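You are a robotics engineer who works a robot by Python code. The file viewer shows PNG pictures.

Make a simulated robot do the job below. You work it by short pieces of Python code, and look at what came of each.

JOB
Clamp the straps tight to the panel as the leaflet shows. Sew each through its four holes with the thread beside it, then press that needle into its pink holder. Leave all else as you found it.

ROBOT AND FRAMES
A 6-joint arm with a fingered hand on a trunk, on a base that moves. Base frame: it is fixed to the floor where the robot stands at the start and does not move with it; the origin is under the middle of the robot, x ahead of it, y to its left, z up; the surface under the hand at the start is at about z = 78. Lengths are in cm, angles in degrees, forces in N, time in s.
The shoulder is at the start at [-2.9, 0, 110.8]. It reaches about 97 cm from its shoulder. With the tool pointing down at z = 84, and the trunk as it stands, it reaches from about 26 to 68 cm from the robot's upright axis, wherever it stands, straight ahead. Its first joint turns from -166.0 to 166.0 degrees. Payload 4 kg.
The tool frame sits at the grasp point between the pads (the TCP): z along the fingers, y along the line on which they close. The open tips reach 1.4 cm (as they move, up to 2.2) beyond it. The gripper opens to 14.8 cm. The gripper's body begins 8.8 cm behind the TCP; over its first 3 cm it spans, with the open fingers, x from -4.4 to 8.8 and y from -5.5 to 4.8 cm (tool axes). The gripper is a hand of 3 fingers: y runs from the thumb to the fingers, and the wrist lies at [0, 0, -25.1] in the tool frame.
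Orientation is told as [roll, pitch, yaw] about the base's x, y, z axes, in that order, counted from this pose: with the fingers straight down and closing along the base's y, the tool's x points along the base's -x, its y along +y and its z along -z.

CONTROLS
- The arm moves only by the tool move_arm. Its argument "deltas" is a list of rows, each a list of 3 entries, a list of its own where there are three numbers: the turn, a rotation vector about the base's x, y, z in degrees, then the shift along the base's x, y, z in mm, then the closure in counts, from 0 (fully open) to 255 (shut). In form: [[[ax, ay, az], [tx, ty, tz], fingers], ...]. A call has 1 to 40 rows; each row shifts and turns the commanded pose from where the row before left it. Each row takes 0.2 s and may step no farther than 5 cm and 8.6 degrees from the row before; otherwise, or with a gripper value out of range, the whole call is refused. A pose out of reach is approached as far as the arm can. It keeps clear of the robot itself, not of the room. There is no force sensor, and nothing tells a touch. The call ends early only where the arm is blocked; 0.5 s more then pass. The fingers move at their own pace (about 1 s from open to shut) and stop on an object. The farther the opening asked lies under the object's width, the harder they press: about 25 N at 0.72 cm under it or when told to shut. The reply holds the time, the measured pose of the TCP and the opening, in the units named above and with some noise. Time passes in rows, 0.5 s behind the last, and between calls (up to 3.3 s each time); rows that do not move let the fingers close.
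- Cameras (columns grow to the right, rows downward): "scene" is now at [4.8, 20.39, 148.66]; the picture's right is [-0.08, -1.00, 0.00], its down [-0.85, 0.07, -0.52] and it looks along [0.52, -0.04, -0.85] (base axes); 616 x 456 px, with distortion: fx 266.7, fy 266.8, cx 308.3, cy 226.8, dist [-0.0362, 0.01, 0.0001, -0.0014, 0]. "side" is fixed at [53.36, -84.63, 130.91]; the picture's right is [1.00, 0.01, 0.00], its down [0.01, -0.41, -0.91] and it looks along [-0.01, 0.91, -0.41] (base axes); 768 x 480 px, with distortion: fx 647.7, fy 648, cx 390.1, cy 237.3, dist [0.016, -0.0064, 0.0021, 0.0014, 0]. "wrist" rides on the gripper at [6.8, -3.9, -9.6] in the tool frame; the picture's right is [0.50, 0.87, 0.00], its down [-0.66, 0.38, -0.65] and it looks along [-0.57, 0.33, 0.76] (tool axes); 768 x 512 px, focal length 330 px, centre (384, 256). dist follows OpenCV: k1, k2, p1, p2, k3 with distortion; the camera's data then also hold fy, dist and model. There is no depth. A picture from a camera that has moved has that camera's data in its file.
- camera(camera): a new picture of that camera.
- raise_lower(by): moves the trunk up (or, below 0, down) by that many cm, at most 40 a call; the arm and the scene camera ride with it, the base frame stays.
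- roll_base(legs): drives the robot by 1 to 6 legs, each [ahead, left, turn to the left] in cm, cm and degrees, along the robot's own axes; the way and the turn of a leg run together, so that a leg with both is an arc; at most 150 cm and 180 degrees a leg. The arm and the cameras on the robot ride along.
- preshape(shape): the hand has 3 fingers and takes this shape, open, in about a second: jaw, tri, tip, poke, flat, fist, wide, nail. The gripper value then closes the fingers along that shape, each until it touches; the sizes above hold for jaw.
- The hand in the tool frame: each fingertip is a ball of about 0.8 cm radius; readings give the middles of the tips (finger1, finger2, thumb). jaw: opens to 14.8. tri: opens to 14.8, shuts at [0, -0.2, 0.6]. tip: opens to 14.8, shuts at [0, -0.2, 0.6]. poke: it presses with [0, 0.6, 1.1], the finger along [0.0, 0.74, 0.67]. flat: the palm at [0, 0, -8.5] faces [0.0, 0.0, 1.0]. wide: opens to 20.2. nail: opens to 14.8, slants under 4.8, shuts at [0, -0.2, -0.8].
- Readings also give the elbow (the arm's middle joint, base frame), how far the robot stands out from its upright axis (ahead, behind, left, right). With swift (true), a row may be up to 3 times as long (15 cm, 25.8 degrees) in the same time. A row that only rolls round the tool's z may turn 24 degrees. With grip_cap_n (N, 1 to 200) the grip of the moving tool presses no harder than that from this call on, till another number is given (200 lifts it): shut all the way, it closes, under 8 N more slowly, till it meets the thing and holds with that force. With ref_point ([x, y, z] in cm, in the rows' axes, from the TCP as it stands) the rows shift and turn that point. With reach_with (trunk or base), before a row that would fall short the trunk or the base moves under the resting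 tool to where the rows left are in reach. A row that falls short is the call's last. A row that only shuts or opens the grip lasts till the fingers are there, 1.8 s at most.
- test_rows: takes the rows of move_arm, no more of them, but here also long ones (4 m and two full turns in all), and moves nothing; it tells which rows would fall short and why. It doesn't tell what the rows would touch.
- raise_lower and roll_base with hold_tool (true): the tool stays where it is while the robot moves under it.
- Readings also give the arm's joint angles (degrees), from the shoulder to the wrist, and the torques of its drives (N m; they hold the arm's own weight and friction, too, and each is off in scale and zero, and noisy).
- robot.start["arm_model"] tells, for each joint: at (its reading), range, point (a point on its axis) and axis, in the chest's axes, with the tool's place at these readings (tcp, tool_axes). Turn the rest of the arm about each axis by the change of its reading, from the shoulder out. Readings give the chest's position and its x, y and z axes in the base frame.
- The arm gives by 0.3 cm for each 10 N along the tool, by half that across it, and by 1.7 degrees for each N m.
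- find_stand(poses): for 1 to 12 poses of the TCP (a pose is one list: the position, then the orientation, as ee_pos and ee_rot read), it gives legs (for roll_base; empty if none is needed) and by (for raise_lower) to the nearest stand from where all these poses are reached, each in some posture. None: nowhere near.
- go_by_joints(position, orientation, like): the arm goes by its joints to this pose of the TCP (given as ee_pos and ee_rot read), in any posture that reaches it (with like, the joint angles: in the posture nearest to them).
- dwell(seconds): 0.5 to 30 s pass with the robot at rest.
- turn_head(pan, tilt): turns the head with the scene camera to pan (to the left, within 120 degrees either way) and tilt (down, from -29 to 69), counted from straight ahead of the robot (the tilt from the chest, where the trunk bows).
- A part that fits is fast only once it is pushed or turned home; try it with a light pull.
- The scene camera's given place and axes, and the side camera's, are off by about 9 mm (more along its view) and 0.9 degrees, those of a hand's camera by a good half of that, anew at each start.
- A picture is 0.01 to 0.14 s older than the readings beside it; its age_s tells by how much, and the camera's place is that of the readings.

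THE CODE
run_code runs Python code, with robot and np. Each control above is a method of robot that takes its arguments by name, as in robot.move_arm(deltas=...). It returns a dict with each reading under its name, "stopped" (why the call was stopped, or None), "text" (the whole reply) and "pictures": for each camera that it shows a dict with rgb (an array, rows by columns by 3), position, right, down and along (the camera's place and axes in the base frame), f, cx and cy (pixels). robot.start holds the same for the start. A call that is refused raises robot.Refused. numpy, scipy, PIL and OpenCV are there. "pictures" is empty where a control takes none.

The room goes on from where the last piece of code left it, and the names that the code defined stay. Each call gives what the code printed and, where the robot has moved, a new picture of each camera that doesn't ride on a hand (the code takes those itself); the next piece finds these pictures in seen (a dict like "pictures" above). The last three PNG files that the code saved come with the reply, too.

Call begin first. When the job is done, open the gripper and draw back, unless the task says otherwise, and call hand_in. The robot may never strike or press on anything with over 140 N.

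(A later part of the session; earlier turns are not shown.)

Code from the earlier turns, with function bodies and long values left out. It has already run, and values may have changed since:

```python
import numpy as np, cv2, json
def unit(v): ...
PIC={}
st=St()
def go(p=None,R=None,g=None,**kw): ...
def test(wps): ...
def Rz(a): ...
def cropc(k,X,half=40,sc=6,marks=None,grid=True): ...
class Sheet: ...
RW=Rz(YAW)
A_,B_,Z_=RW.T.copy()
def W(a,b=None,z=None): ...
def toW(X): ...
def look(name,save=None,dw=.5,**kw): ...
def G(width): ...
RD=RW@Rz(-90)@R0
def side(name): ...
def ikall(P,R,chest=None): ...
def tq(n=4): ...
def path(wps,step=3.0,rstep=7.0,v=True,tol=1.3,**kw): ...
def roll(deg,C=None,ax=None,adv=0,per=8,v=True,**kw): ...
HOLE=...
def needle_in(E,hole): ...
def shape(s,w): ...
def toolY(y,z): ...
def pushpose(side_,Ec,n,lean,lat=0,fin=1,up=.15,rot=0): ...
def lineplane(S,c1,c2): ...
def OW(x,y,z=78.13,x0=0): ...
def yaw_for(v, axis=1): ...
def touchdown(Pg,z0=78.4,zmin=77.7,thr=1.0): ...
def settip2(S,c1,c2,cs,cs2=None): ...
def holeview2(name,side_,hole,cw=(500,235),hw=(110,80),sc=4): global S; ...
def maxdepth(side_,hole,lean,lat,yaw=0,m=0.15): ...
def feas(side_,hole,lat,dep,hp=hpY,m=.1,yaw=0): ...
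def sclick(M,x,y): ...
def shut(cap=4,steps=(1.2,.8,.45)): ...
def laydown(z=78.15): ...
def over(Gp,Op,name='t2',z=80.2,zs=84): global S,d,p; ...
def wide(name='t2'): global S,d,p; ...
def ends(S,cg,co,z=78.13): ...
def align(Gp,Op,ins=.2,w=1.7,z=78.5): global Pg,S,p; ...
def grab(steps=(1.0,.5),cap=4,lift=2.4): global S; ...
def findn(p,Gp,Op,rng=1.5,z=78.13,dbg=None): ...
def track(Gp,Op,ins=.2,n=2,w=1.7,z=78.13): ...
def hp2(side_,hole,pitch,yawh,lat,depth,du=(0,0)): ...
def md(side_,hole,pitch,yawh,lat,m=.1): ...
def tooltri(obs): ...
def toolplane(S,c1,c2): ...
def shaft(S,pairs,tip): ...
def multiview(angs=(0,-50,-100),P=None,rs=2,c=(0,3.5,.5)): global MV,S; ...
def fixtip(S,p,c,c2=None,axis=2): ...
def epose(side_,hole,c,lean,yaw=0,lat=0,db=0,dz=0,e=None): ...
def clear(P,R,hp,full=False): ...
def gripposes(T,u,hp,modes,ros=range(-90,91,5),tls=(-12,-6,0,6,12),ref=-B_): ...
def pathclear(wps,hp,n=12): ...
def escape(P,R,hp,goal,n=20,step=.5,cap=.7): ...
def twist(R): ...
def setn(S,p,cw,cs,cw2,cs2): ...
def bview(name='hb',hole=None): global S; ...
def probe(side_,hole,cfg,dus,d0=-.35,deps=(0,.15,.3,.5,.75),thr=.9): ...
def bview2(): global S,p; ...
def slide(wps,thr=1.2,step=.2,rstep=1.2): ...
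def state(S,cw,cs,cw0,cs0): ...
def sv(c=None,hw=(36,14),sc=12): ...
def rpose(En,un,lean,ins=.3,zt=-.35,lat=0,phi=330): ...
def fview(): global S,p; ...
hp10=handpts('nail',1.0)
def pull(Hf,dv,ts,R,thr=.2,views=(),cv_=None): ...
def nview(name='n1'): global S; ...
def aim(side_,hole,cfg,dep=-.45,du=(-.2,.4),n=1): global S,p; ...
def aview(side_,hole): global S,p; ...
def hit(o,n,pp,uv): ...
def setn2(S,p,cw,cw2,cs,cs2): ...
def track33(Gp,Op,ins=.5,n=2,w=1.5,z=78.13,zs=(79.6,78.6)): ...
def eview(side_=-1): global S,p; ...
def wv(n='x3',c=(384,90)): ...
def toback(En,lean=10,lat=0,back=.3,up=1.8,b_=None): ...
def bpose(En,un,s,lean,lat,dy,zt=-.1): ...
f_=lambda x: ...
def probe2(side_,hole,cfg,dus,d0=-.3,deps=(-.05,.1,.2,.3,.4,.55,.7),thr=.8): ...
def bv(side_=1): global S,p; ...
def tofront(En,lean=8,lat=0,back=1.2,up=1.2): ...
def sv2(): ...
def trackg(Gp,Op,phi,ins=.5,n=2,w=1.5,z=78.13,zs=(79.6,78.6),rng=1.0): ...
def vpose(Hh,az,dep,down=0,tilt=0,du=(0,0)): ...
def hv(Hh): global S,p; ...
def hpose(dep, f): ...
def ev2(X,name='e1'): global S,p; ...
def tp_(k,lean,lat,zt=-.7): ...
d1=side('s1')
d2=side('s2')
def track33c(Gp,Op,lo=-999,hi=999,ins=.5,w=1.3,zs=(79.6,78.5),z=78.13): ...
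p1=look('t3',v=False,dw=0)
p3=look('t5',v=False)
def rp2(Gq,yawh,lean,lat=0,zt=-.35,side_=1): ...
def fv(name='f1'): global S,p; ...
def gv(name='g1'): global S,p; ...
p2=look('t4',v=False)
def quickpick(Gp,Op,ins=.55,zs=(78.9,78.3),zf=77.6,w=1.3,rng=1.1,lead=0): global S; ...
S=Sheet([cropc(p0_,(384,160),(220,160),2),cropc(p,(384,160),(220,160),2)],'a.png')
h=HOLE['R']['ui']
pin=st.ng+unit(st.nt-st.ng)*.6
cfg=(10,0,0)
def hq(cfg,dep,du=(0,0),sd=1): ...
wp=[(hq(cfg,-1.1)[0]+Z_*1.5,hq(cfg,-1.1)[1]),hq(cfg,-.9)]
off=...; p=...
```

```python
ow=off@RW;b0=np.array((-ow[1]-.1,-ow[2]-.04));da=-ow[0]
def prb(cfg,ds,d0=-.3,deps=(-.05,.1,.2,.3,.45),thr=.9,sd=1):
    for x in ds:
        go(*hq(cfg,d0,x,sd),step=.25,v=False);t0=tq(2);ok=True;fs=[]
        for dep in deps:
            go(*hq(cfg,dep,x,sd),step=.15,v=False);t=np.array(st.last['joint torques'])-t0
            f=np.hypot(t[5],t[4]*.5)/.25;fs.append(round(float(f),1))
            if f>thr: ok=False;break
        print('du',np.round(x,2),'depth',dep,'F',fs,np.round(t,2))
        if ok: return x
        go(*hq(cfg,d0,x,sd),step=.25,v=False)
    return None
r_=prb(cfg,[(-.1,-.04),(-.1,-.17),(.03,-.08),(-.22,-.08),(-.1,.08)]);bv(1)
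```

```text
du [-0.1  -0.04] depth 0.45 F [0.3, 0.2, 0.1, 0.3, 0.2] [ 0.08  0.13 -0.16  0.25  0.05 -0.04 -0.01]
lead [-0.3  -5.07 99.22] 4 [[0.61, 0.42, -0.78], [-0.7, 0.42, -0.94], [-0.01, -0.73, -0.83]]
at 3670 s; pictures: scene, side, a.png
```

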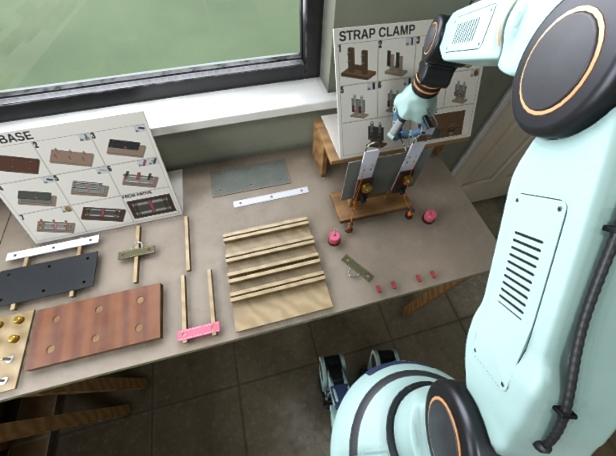

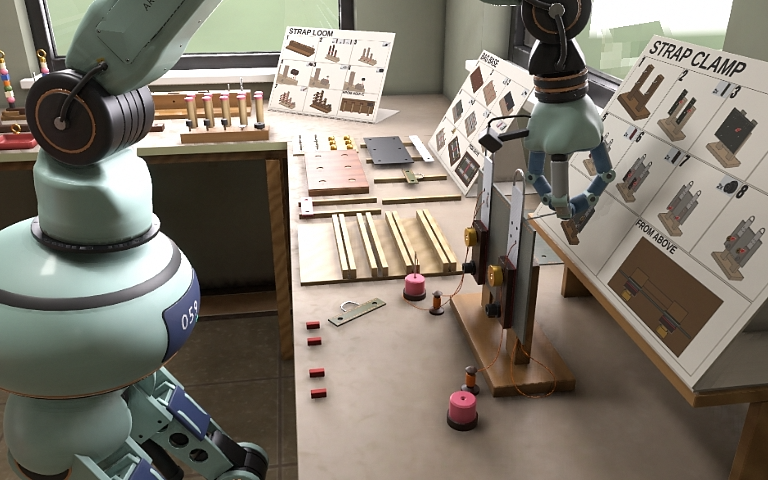

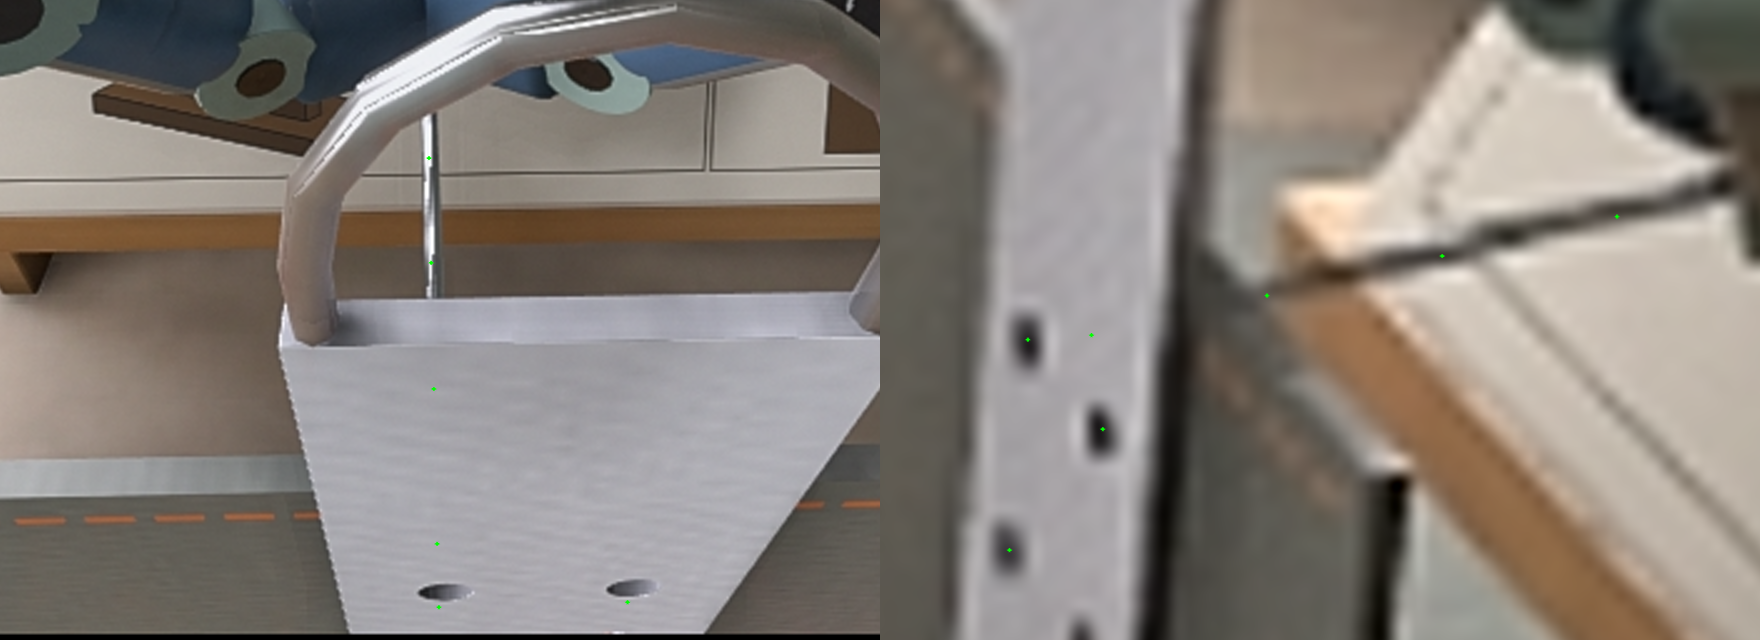

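```python
du=(-.1,-.04)
slide([hq((6,0,0),.45,du)],thr=1.5)
r_=prb((6,0,0),[du,(-.18,0),(-.03,0),(-.1,.08),(-.1,-.12)],d0=.4,deps=(.55,.7,.85,1.0,1.2,1.4),thr=1.0);bv(1)
```

```text
F6 [-0.3, 0.3]
du [-0.1  -0.04] depth 1.4 F [0.1, 0.3, 0.1, 0.3, 0.0, 0.1] [ 0.18  0.11 -0.16  0.36  0.04  0.01 -0.03]
lead [-1.3  -5.1  99.12] 1 [[0.62, 0.3, -0.85], [-0.66, 0.34, -0.84], [-0.04, -0.7, -0.99]]
at 3678 s; pictures: scene, side, a.png
```

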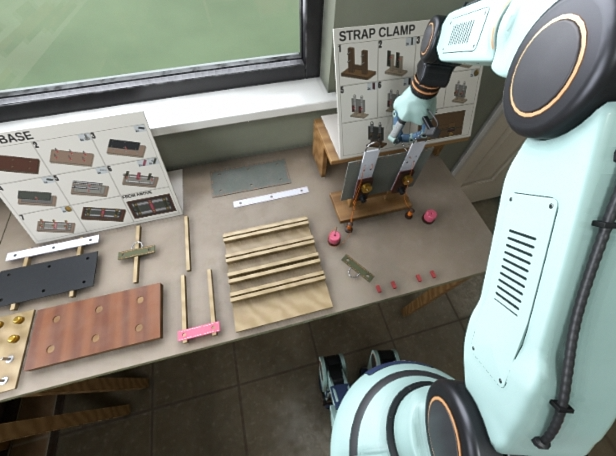

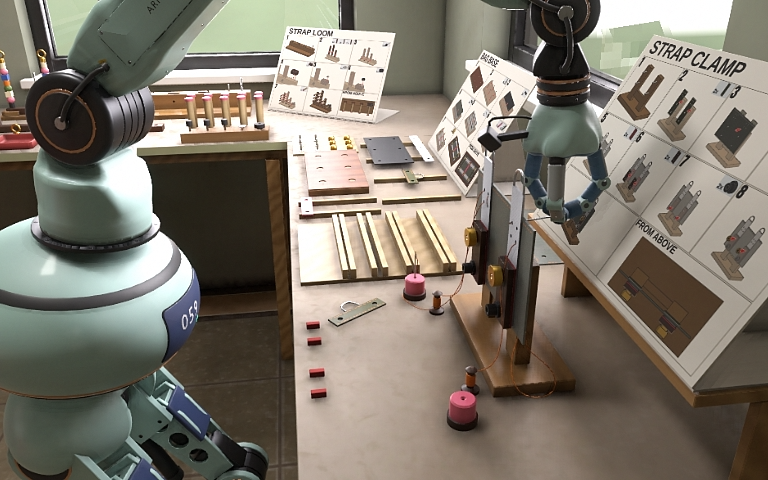

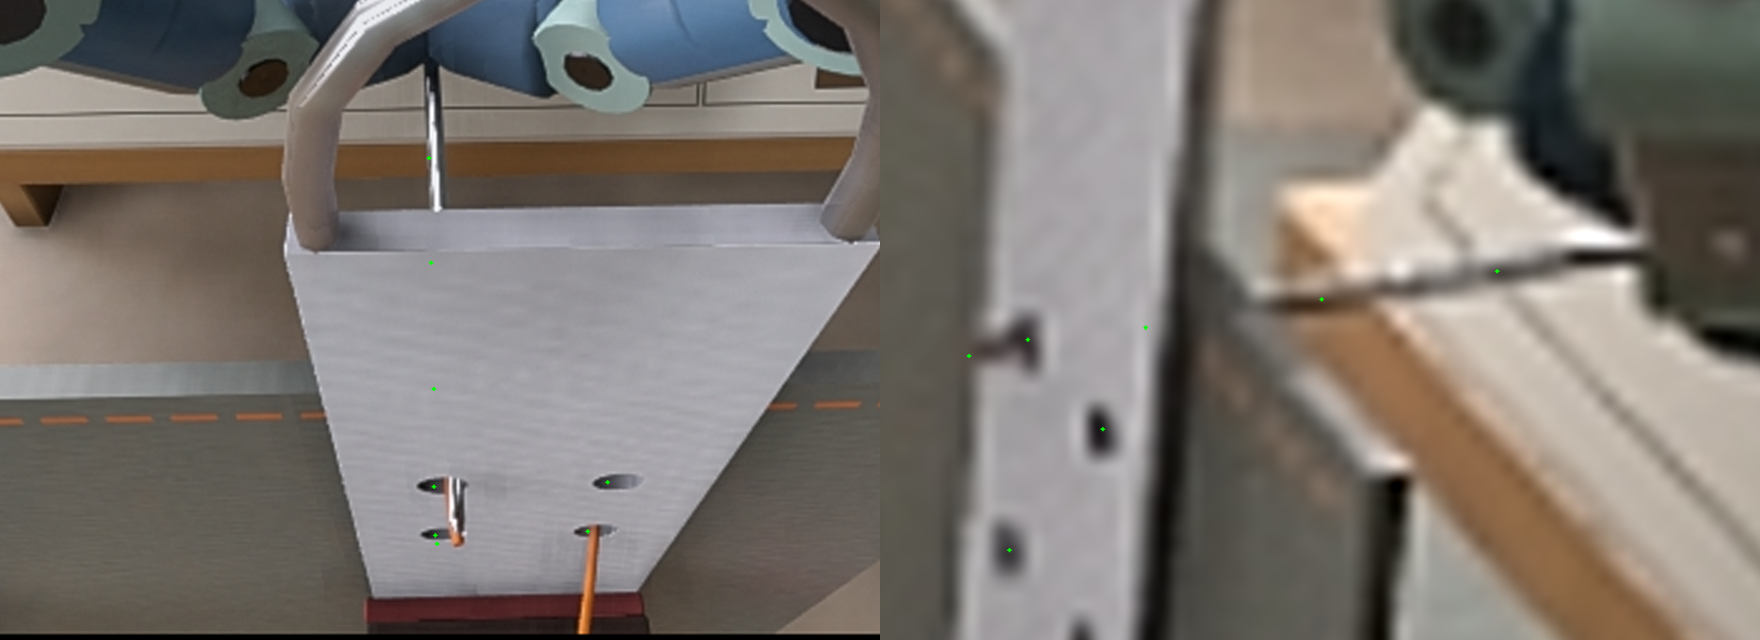

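```python
ok=slide([hq((2,0,0),1.9,(-.05,-.04))],thr=1.8)
pw=toW(st.p+st.R@pin);db,dz=pw[1]-h[0],pw[2]-h[1]-.17;print(pw,db,dz)
wp=[epose(1,h,c+.17,ln,yw,lat,db,dz,pin) for c,ln,yw,lat in((4.3,2,-119,0),(3.5,10,-119,2),(3.0,13,-120,4),(2.55,16,-120,5),(2.3,18,-120,5))];print(pathclear([(a_+off,b_) for a_,b_ in wp],hp10))
if ok: ok=slide(wp,thr=2.8)
ev2(W(-4.1,*h))
```

```text
F6 [0.4, 0.5]
[ 4.94 -5.4  99.32] -0.323850937907749 -0.07214633653960165
[np.float64(1.29), np.float64(1.19), np.float64(1.19), np.float64(0.85), np.float64(0.67)]
F6 [0.0, 0.5, 0.2, 0.9, 1.3, 2.0, 1.5, 1.7, 1.7, 2.2, 2.1]
nloc 1 off [-0.15  0.25  0.07]
at 3690 s; pictures: scene, side, a.png
```

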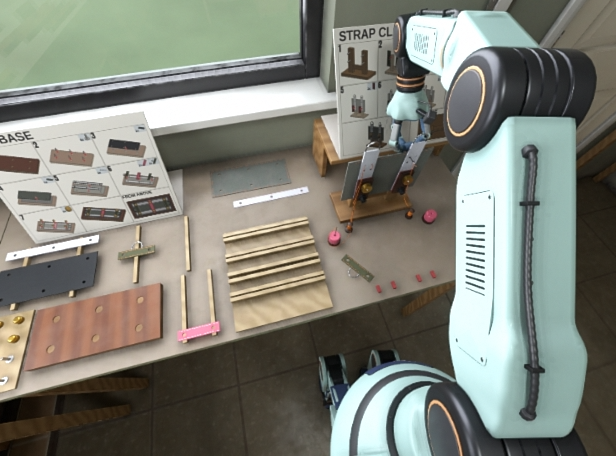

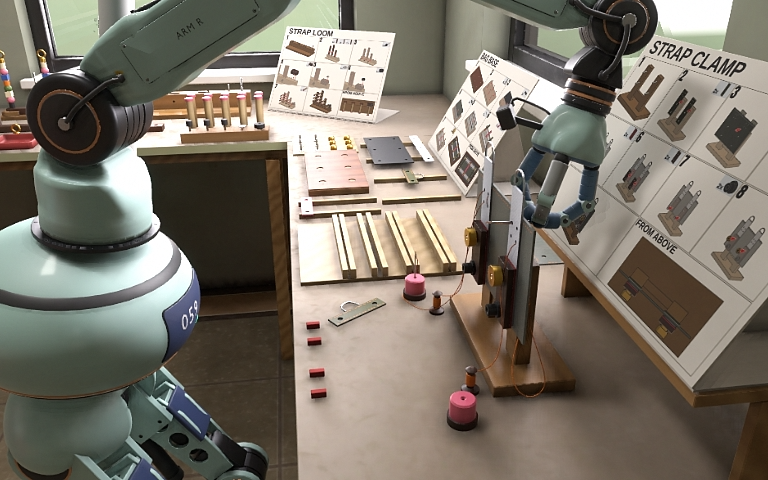

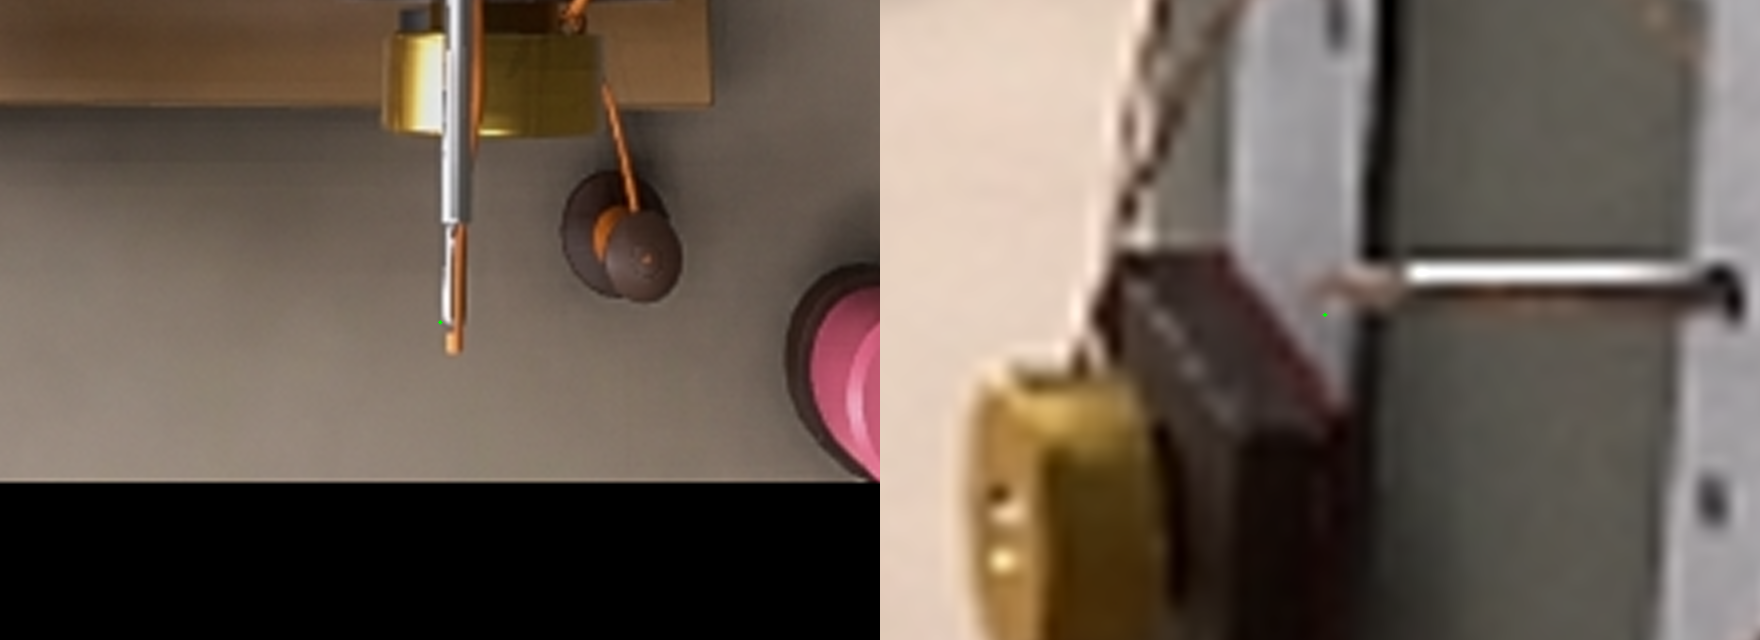

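```python
fr=[];X=W(-2,*h)
go(g=G(.5),v=False);go(g=G(1.15),v=False);fr.append(cropc(side('r2'),X,(55,40),8))
go(st.p+A_*1.0,step=.5,v=False);fr.append(cropc(side('r3'),X,(55,40),8))
st.g=G(1.3);En=W(-4.6,h[0],98.6)
tofront(En,lean=8,back=1.0,up=1.6)
Sheet(fr,'b.png',2);ev2(En)
```

```text
nloc 0 off [-0.12  0.31  0.15]
at 3702 s; pictures: scene, side, b.png, a.png
```

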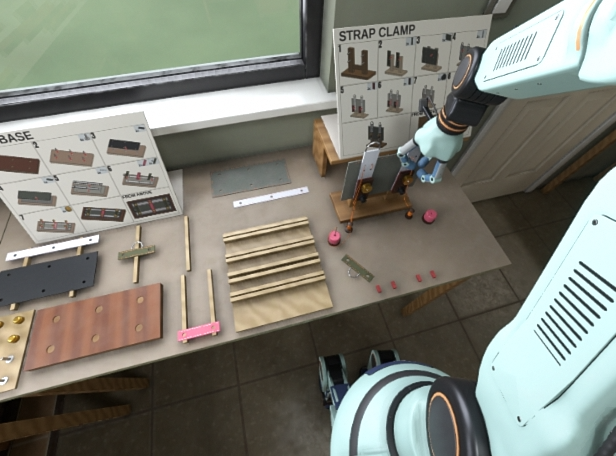

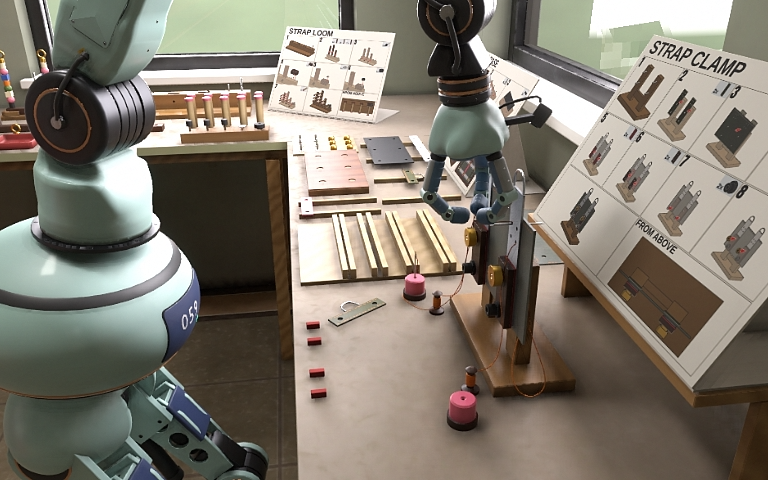

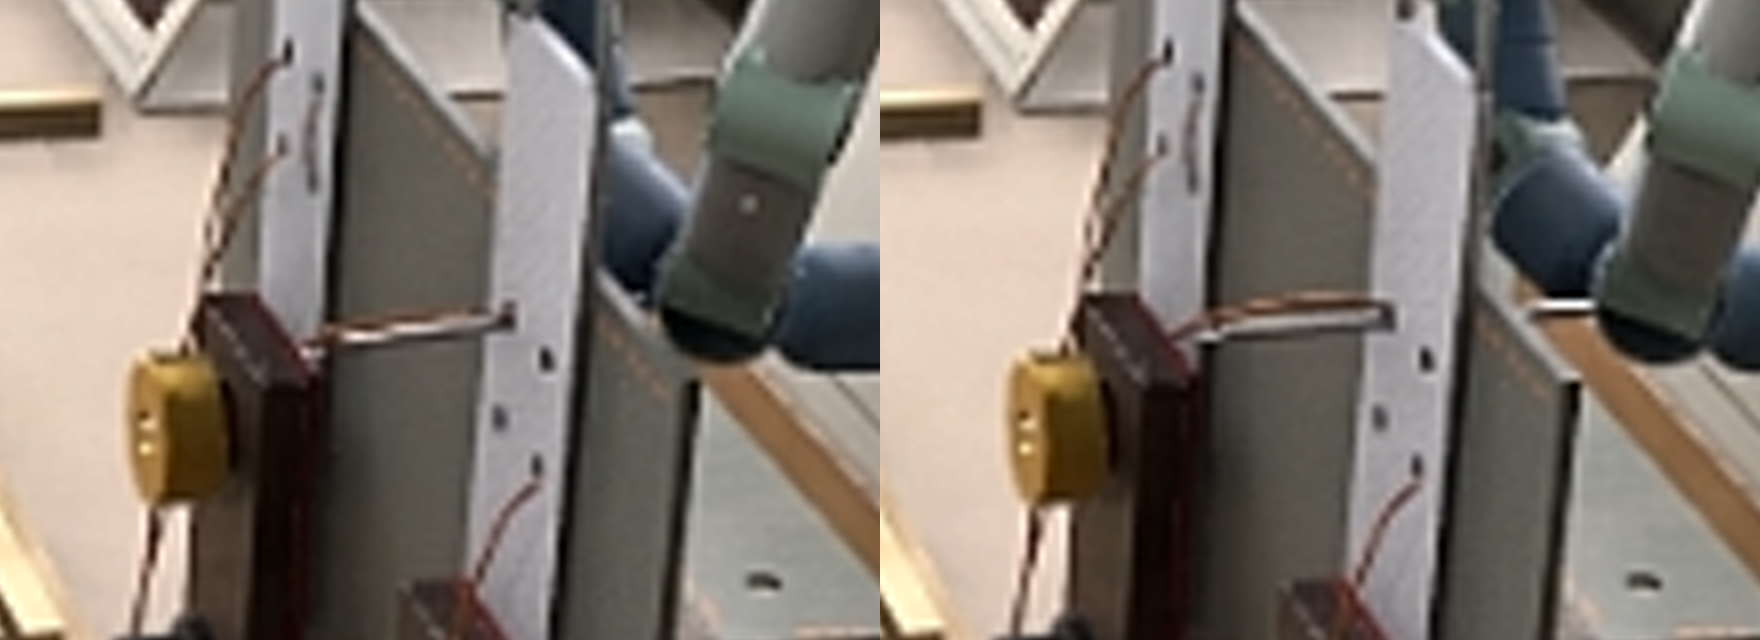

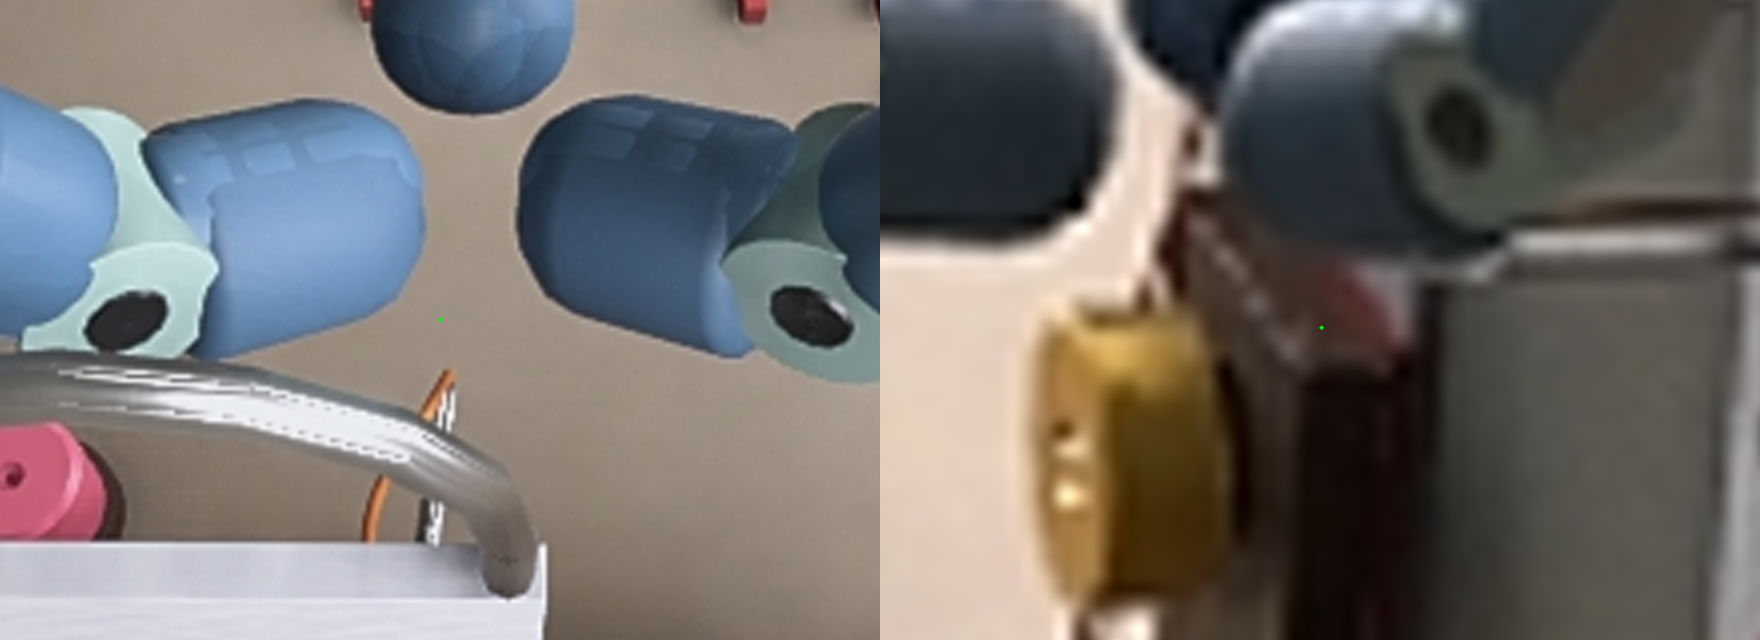

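```python
o,n=lineplane(S,(1520,254),(1740,244));En=hit(o,n,*S(452,374));B1=hit(o,n,*S(430,540));un=unit(B1-En);print(toW(En),un@RW);off=p['TP']-p['cp']
best=None
for lean in (10,13,16,19):
    for lat in (0,8,-8):
        P,R=rp2(En+un*.9,0,lean,lat,zt=-.5,side_=-1);c_=clear(P,R,hp10);print(lean,lat,round(c_,2),end=' | ')
        if best is None and c_>.5: best=(P,R,lean,lat)
P,R=best[:2];print(best[2:],pathclear([(P+Z_*1.3-A_*.2,R),(P,R)],hp10))
path([(P+Z_*1.3-A_*.2-off,R,G(1.05)),(P-off,R)],step=.6,rstep=4,v=False);p1=look('q1',v=False,dw=0);d1=side('q1s')
shut(5,(.5,));p2=look('q2',v=False,dw=0);d2=side('q2s')
slide([(st.p-A_*.8,st.R)],thr=2);p3=look('q3',v=False,dw=0);d3=side('q3s')
Sheet([cropc(x,(384,150),(110,110),2.5) for x in (p1,p2,p3)]+[cropc(x,W(-1,*h),(55,55),5) for x in (d1,d2,d3)],'a.png',3)
```

```text
[-3.79 -4.93 99.07] [ 0.99 -0.1   0.03]
10 0 0.17 | 10 8 0.08 | 10 -8 0.2 | 13 0 0.24 | 13 8 0.18 | 13 -8 0.26 | 16 0 0.3 | 16 8 0.26 | 16 -8 0.32 | 19 0 0.36 | 19 8 0.35 | 19 -8 0.38 | Traceback (most recent call last):
  File "code488", line 7, in <module>
    P,R=best[:2];print(best[2:],pathclear([(P+Z_*1.3-A_*.2,R),(P,R)],hp10))
        ~~~~^^^^
TypeError: 'NoneType' object is not subscriptable
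at 3702 s; pictures: none, as the robot has not moved
```

```python
P,R=rp2(En+un*.8,0,17,-5,zt=-.5,side_=-1);print(clear(P,R,hp10,True)[:3],pathclear([(P+Z_*1.3-A_*.2,R),(P,R)],hp10))
path([(P+Z_*1.3-A_*.2-off,R,G(1.05)),(P-off,R)],step=.6,rstep=4,v=False);p1=look('q1',v=False,dw=0);d1=side('q1s')
shut(5,(.5,));p2=look('q2',v=False,dw=0);d2=side('q2s')
slide([(st.p-A_*.8,st.R)],thr=2);p3=look('q3',v=False,dw=0);d3=side('q3s')
Sheet([cropc(x,(384,130),(110,110),2.5) for x in (p1,p2,p3)]+[cropc(x,W(-1,*h),(55,55),5) for x in (d1,d2,d3)],'a.png',3)
```

```text
(np.float64(0.43), array([ 2.94,  1.7 , -1.32,  0.8 ]), array([ -0.83,  -0.5 ,  -7.87,  -4.07,  85.  , 104.  ])) [np.float64(0.62), np.float64(0.43)]
0.01 [[0.56, 0.39, -0.75], [-0.63, 0.41, -0.7], [0.02, -0.68, -0.7]]
F6 [0.0, 0.0, 0.3]
at 3714 s; pictures: scene, side, a.png
```

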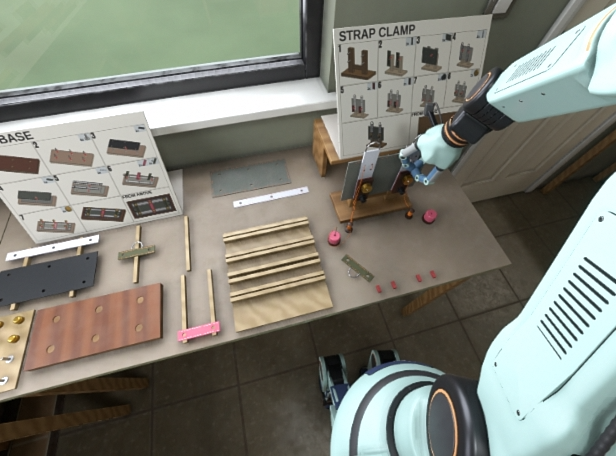

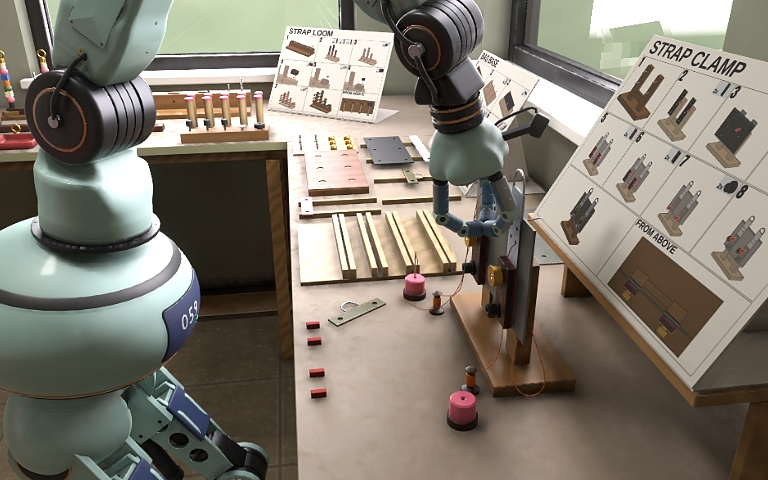

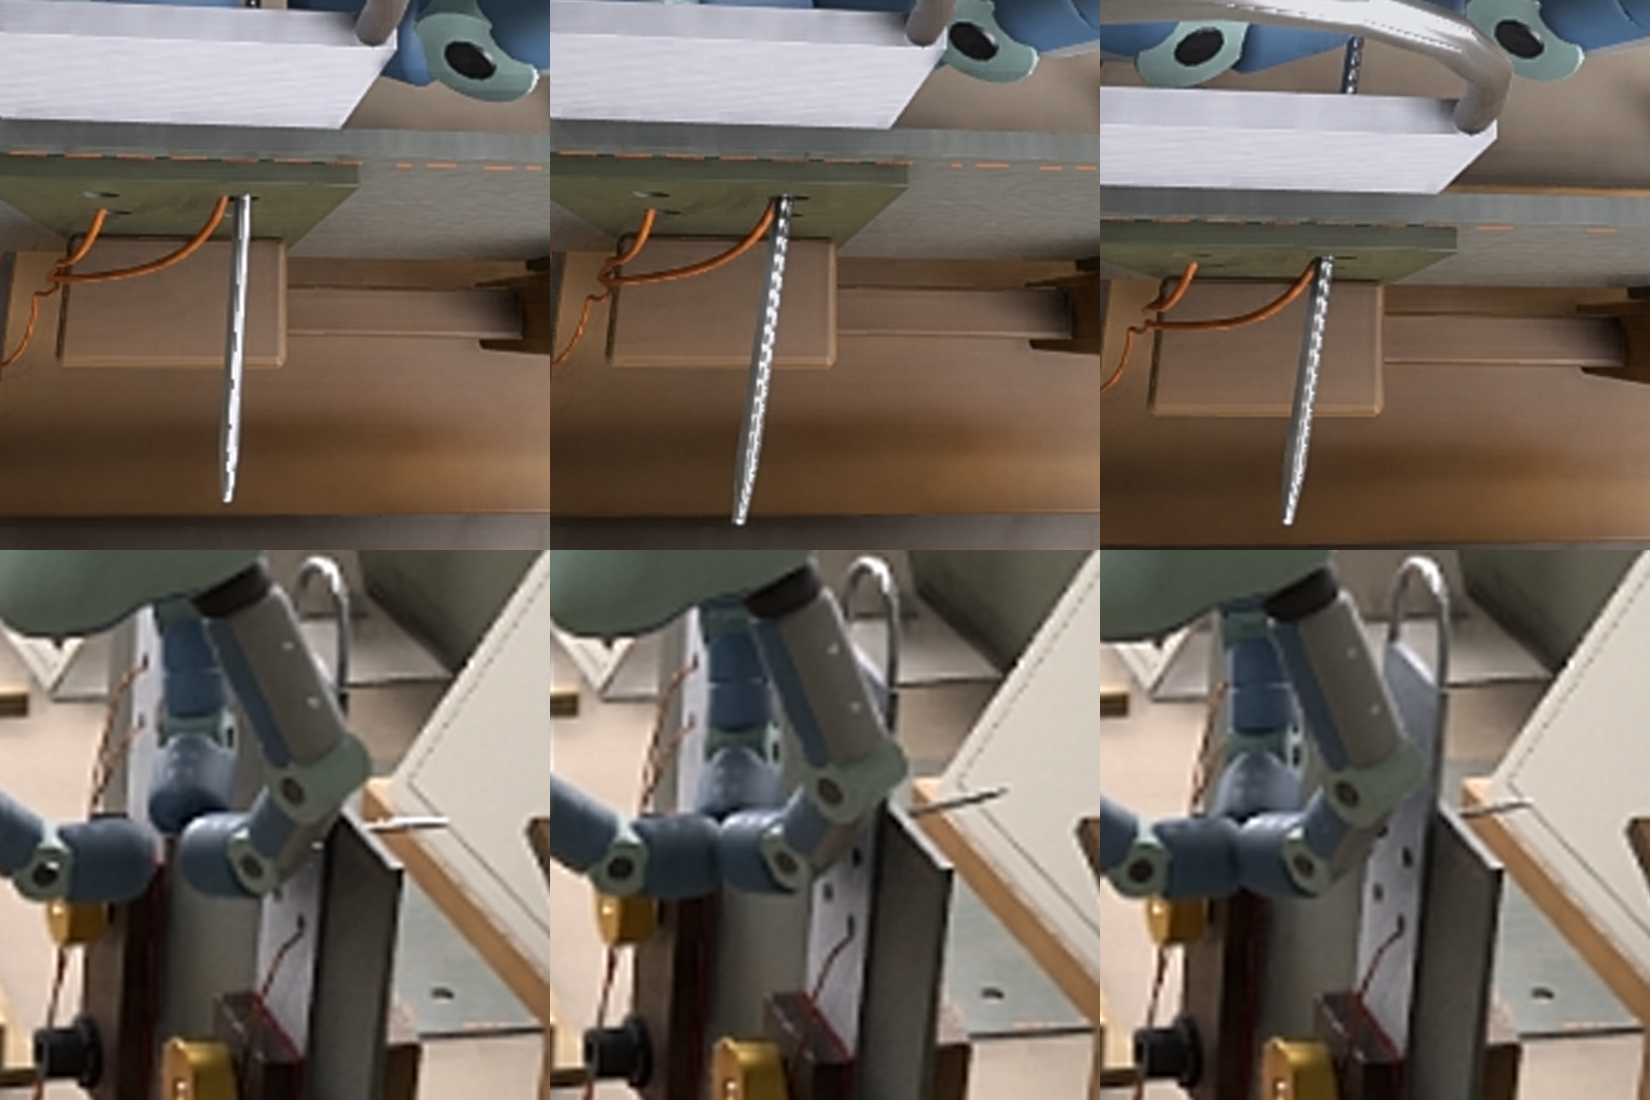

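```python
ok=slide([(st.p-A_*1.8+Z_*.15,st.R),(st.p-A_*4.4+Z_*.0,st.R)],thr=1.5,step=.3)
go(st.p-A_*3,step=.6,v=False);p=look('n1',v=False);d=side('n1s')
S=Sheet([cropc(p,(384,130),(176,128),2.5),cropc(d,W(-4,*h),(73.34,53.34),6)],'a.png')
```

```text
F6 [-0.1, 0.2, 0.1, -0.1, -0.2, -0.3, -0.4, -0.1, 0.2]
at 3728 s; pictures: scene, side, a.png
```

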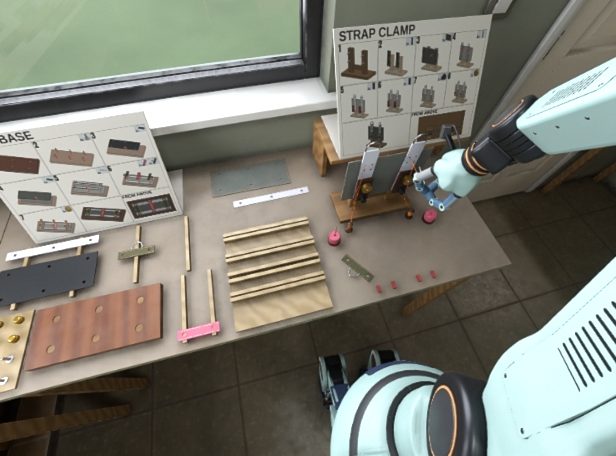

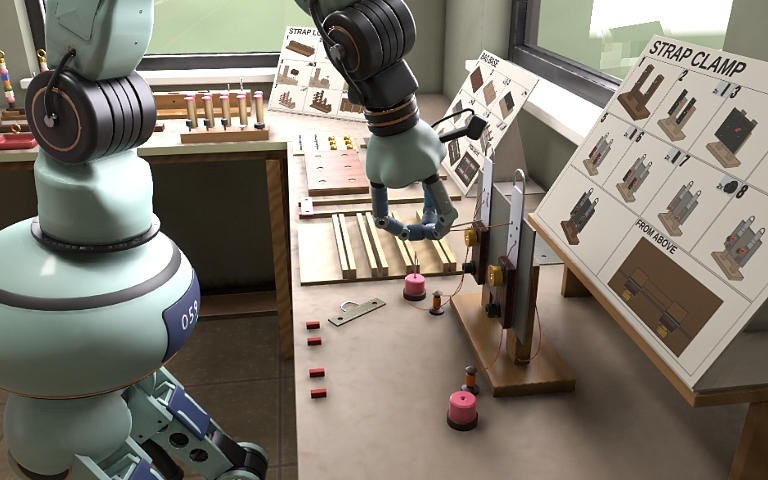

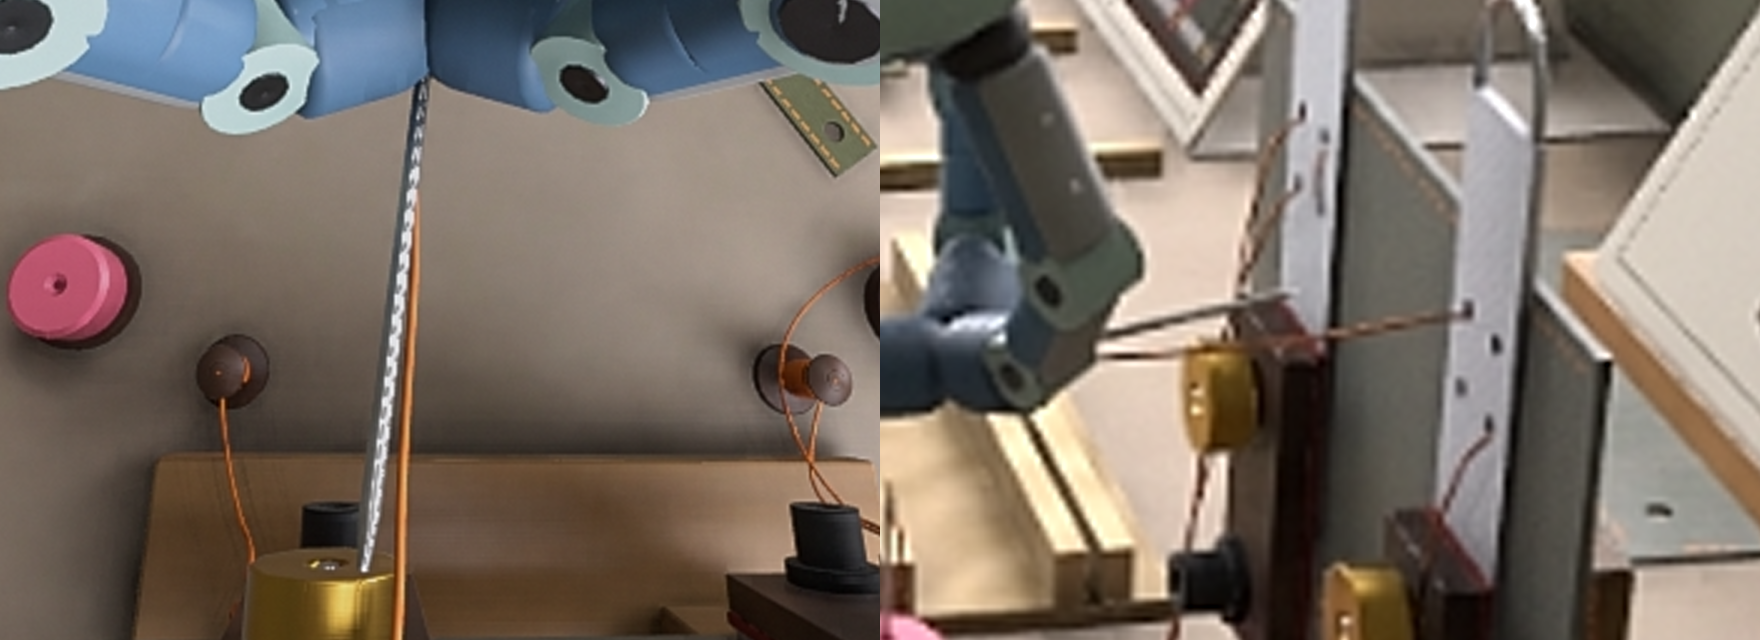

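```python
wp=[(W(-16,-7,96),Rz(-115)@RD),(W(-22,-14,85),Rz(-95)@RD),(W(-23.5,-18,82),Rz(-85)@RD)];print(test(wp))
t0=tq(1);path(wp,step=.8,rstep=4,v=False);print(np.round(tq(1)-t0,2));d1=side('s1')
wp=[(W(-18,-9,82),Rz(-20)@RD),(W(-12.5,0,81),Rz(55)@RD)]
path(wp,step=1,rstep=5,v=False);go(W(-12.5,0,78.1),step=.5,v=False);p2=look('t4',v=False)
for w in (.5,1.0,1.4): go(g=G(w),v=False)
go(st.p+Z_*5-A_*2,step=1.5,v=False);p=look('t5',v=False,dw=0);d=side('s')
Sheet([cropc(d1,W(-6,-7,90),(110,110),4),cropc(d,W(-6,-7,90),(110,110),4)],'b.png')
S=Sheet([cropc(p2,(384,200),(293.34,213.34),1.5),cropc(p,(384,200),(293.34,213.34),1.5)],'a.png',2)
```

```text
every row is in reach
fingertips at the last pose, as now bent (base frame): [[47.8, -26.0, 82.7], [46.7, -26.3, 82.7], [47.0, -25.1, 82.8]]
[ 0.99 -3.42  0.    2.98 -0.14  0.13  0.  ]
at 3752 s; pictures: scene, side, b.png, a.png
```

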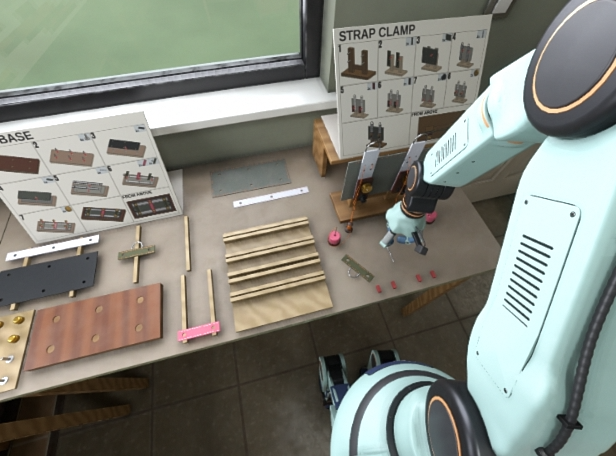

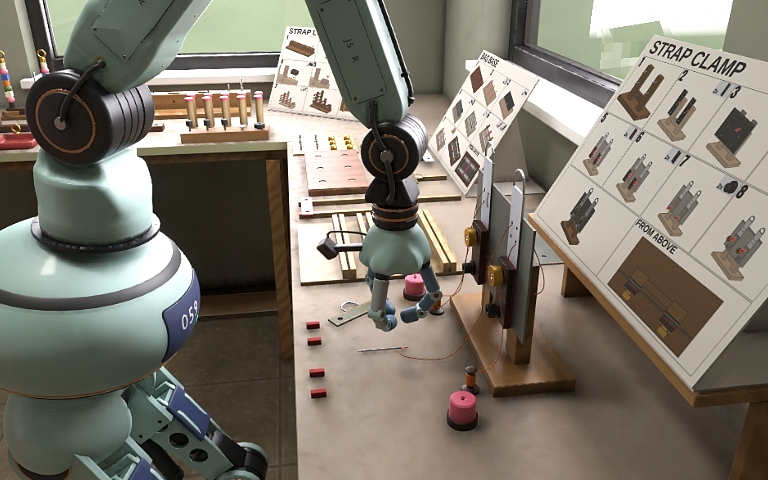

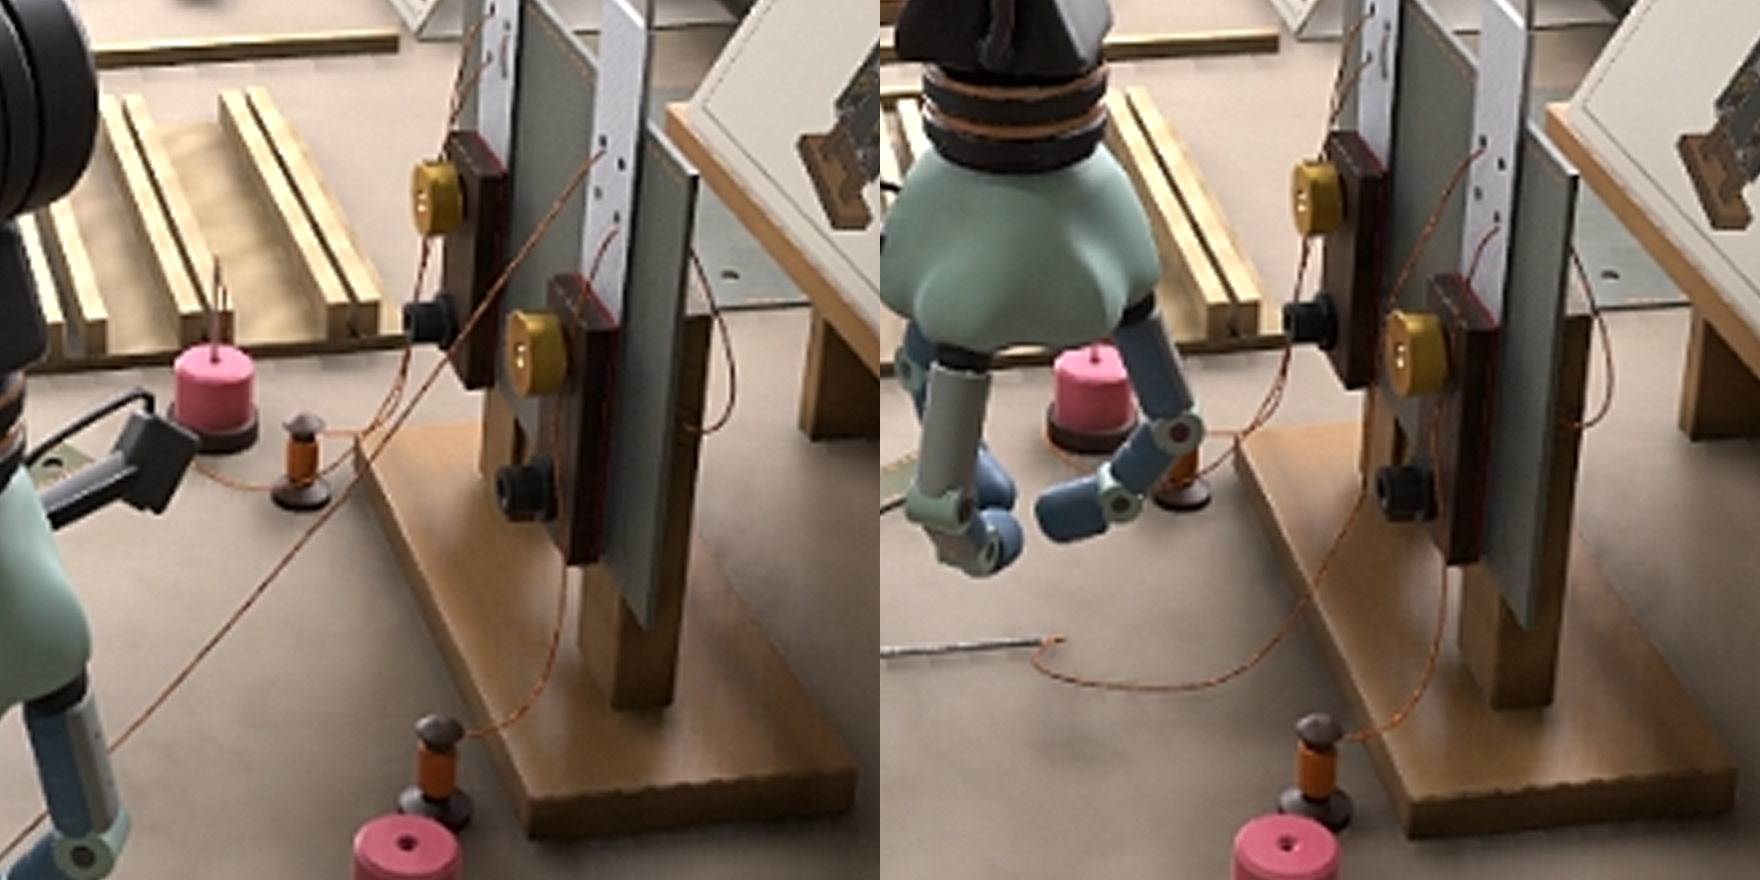

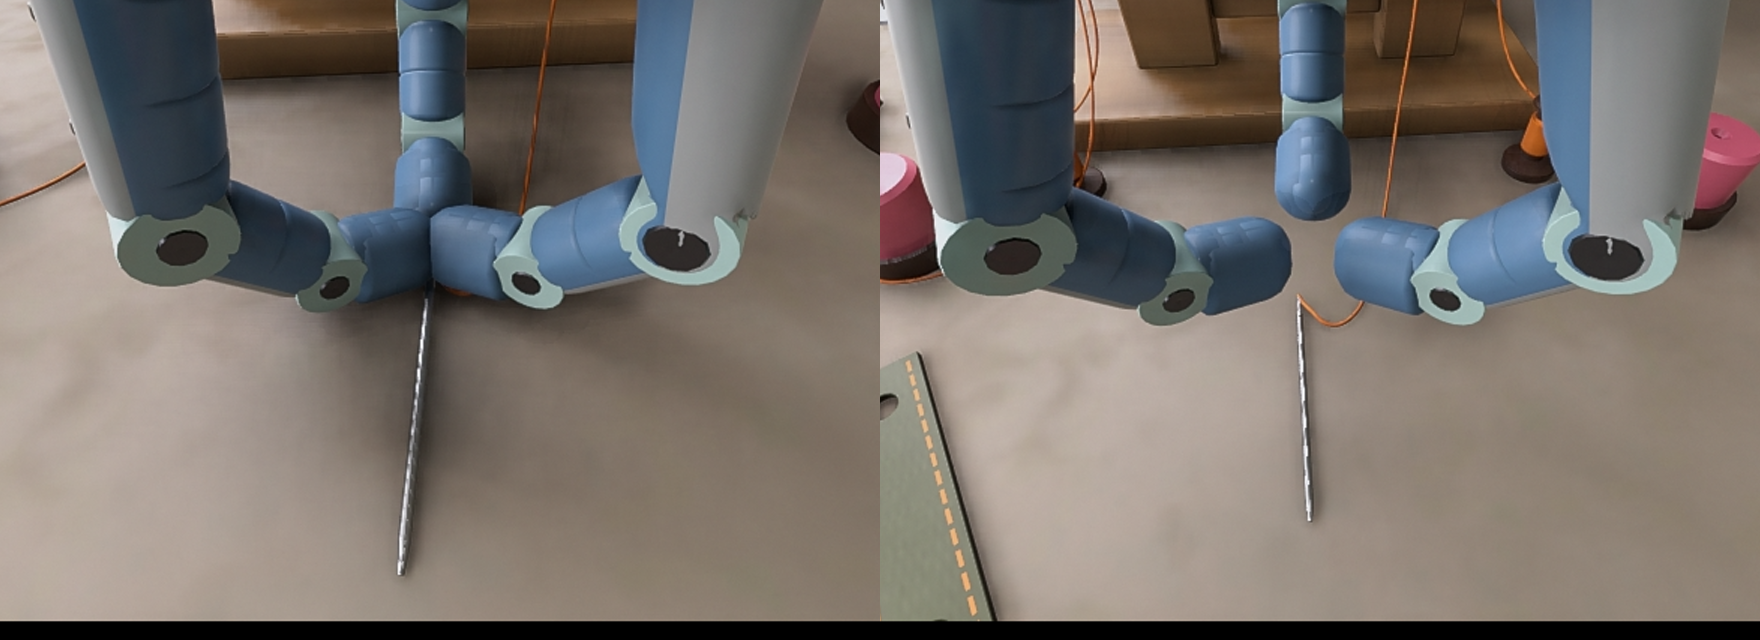

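```python
Gp,Op=ends(S,(1310,520),(1298,297));v=unit(Op-Gp);Op=Gp+v*7.15;yw=yaw_for(v)-120;print(yw,ikall(Gp+v*.6,Rz(yw)@RD))
go(st.p-A_*2+Z_*1,v=False);roll(yw-55,ax=Z_,per=20,v=False);go(np.r_[(Gp+v*.5)[:2],81],Rz(yw)@RD,G(1.3),v=False)
p=look('t3',v=False,dw=0);S=Sheet([cropc(p,(384,160),(220,160),4,marks=[Gp,Op])],'a.png')
```

```text
grip end [-19.76   0.81  78.13] other [-12.67   0.71  78.13] len 7.09
-120.78554008408396 [array([ 10.69,  31.94,   0.  , 131.03,  10.28,   8.83,  90.32]), array([  10.69,   31.94,    0.  ,  131.02, -169.76,   -8.84,  -89.63])]
at 3760 s; pictures: scene, side, a.png
```

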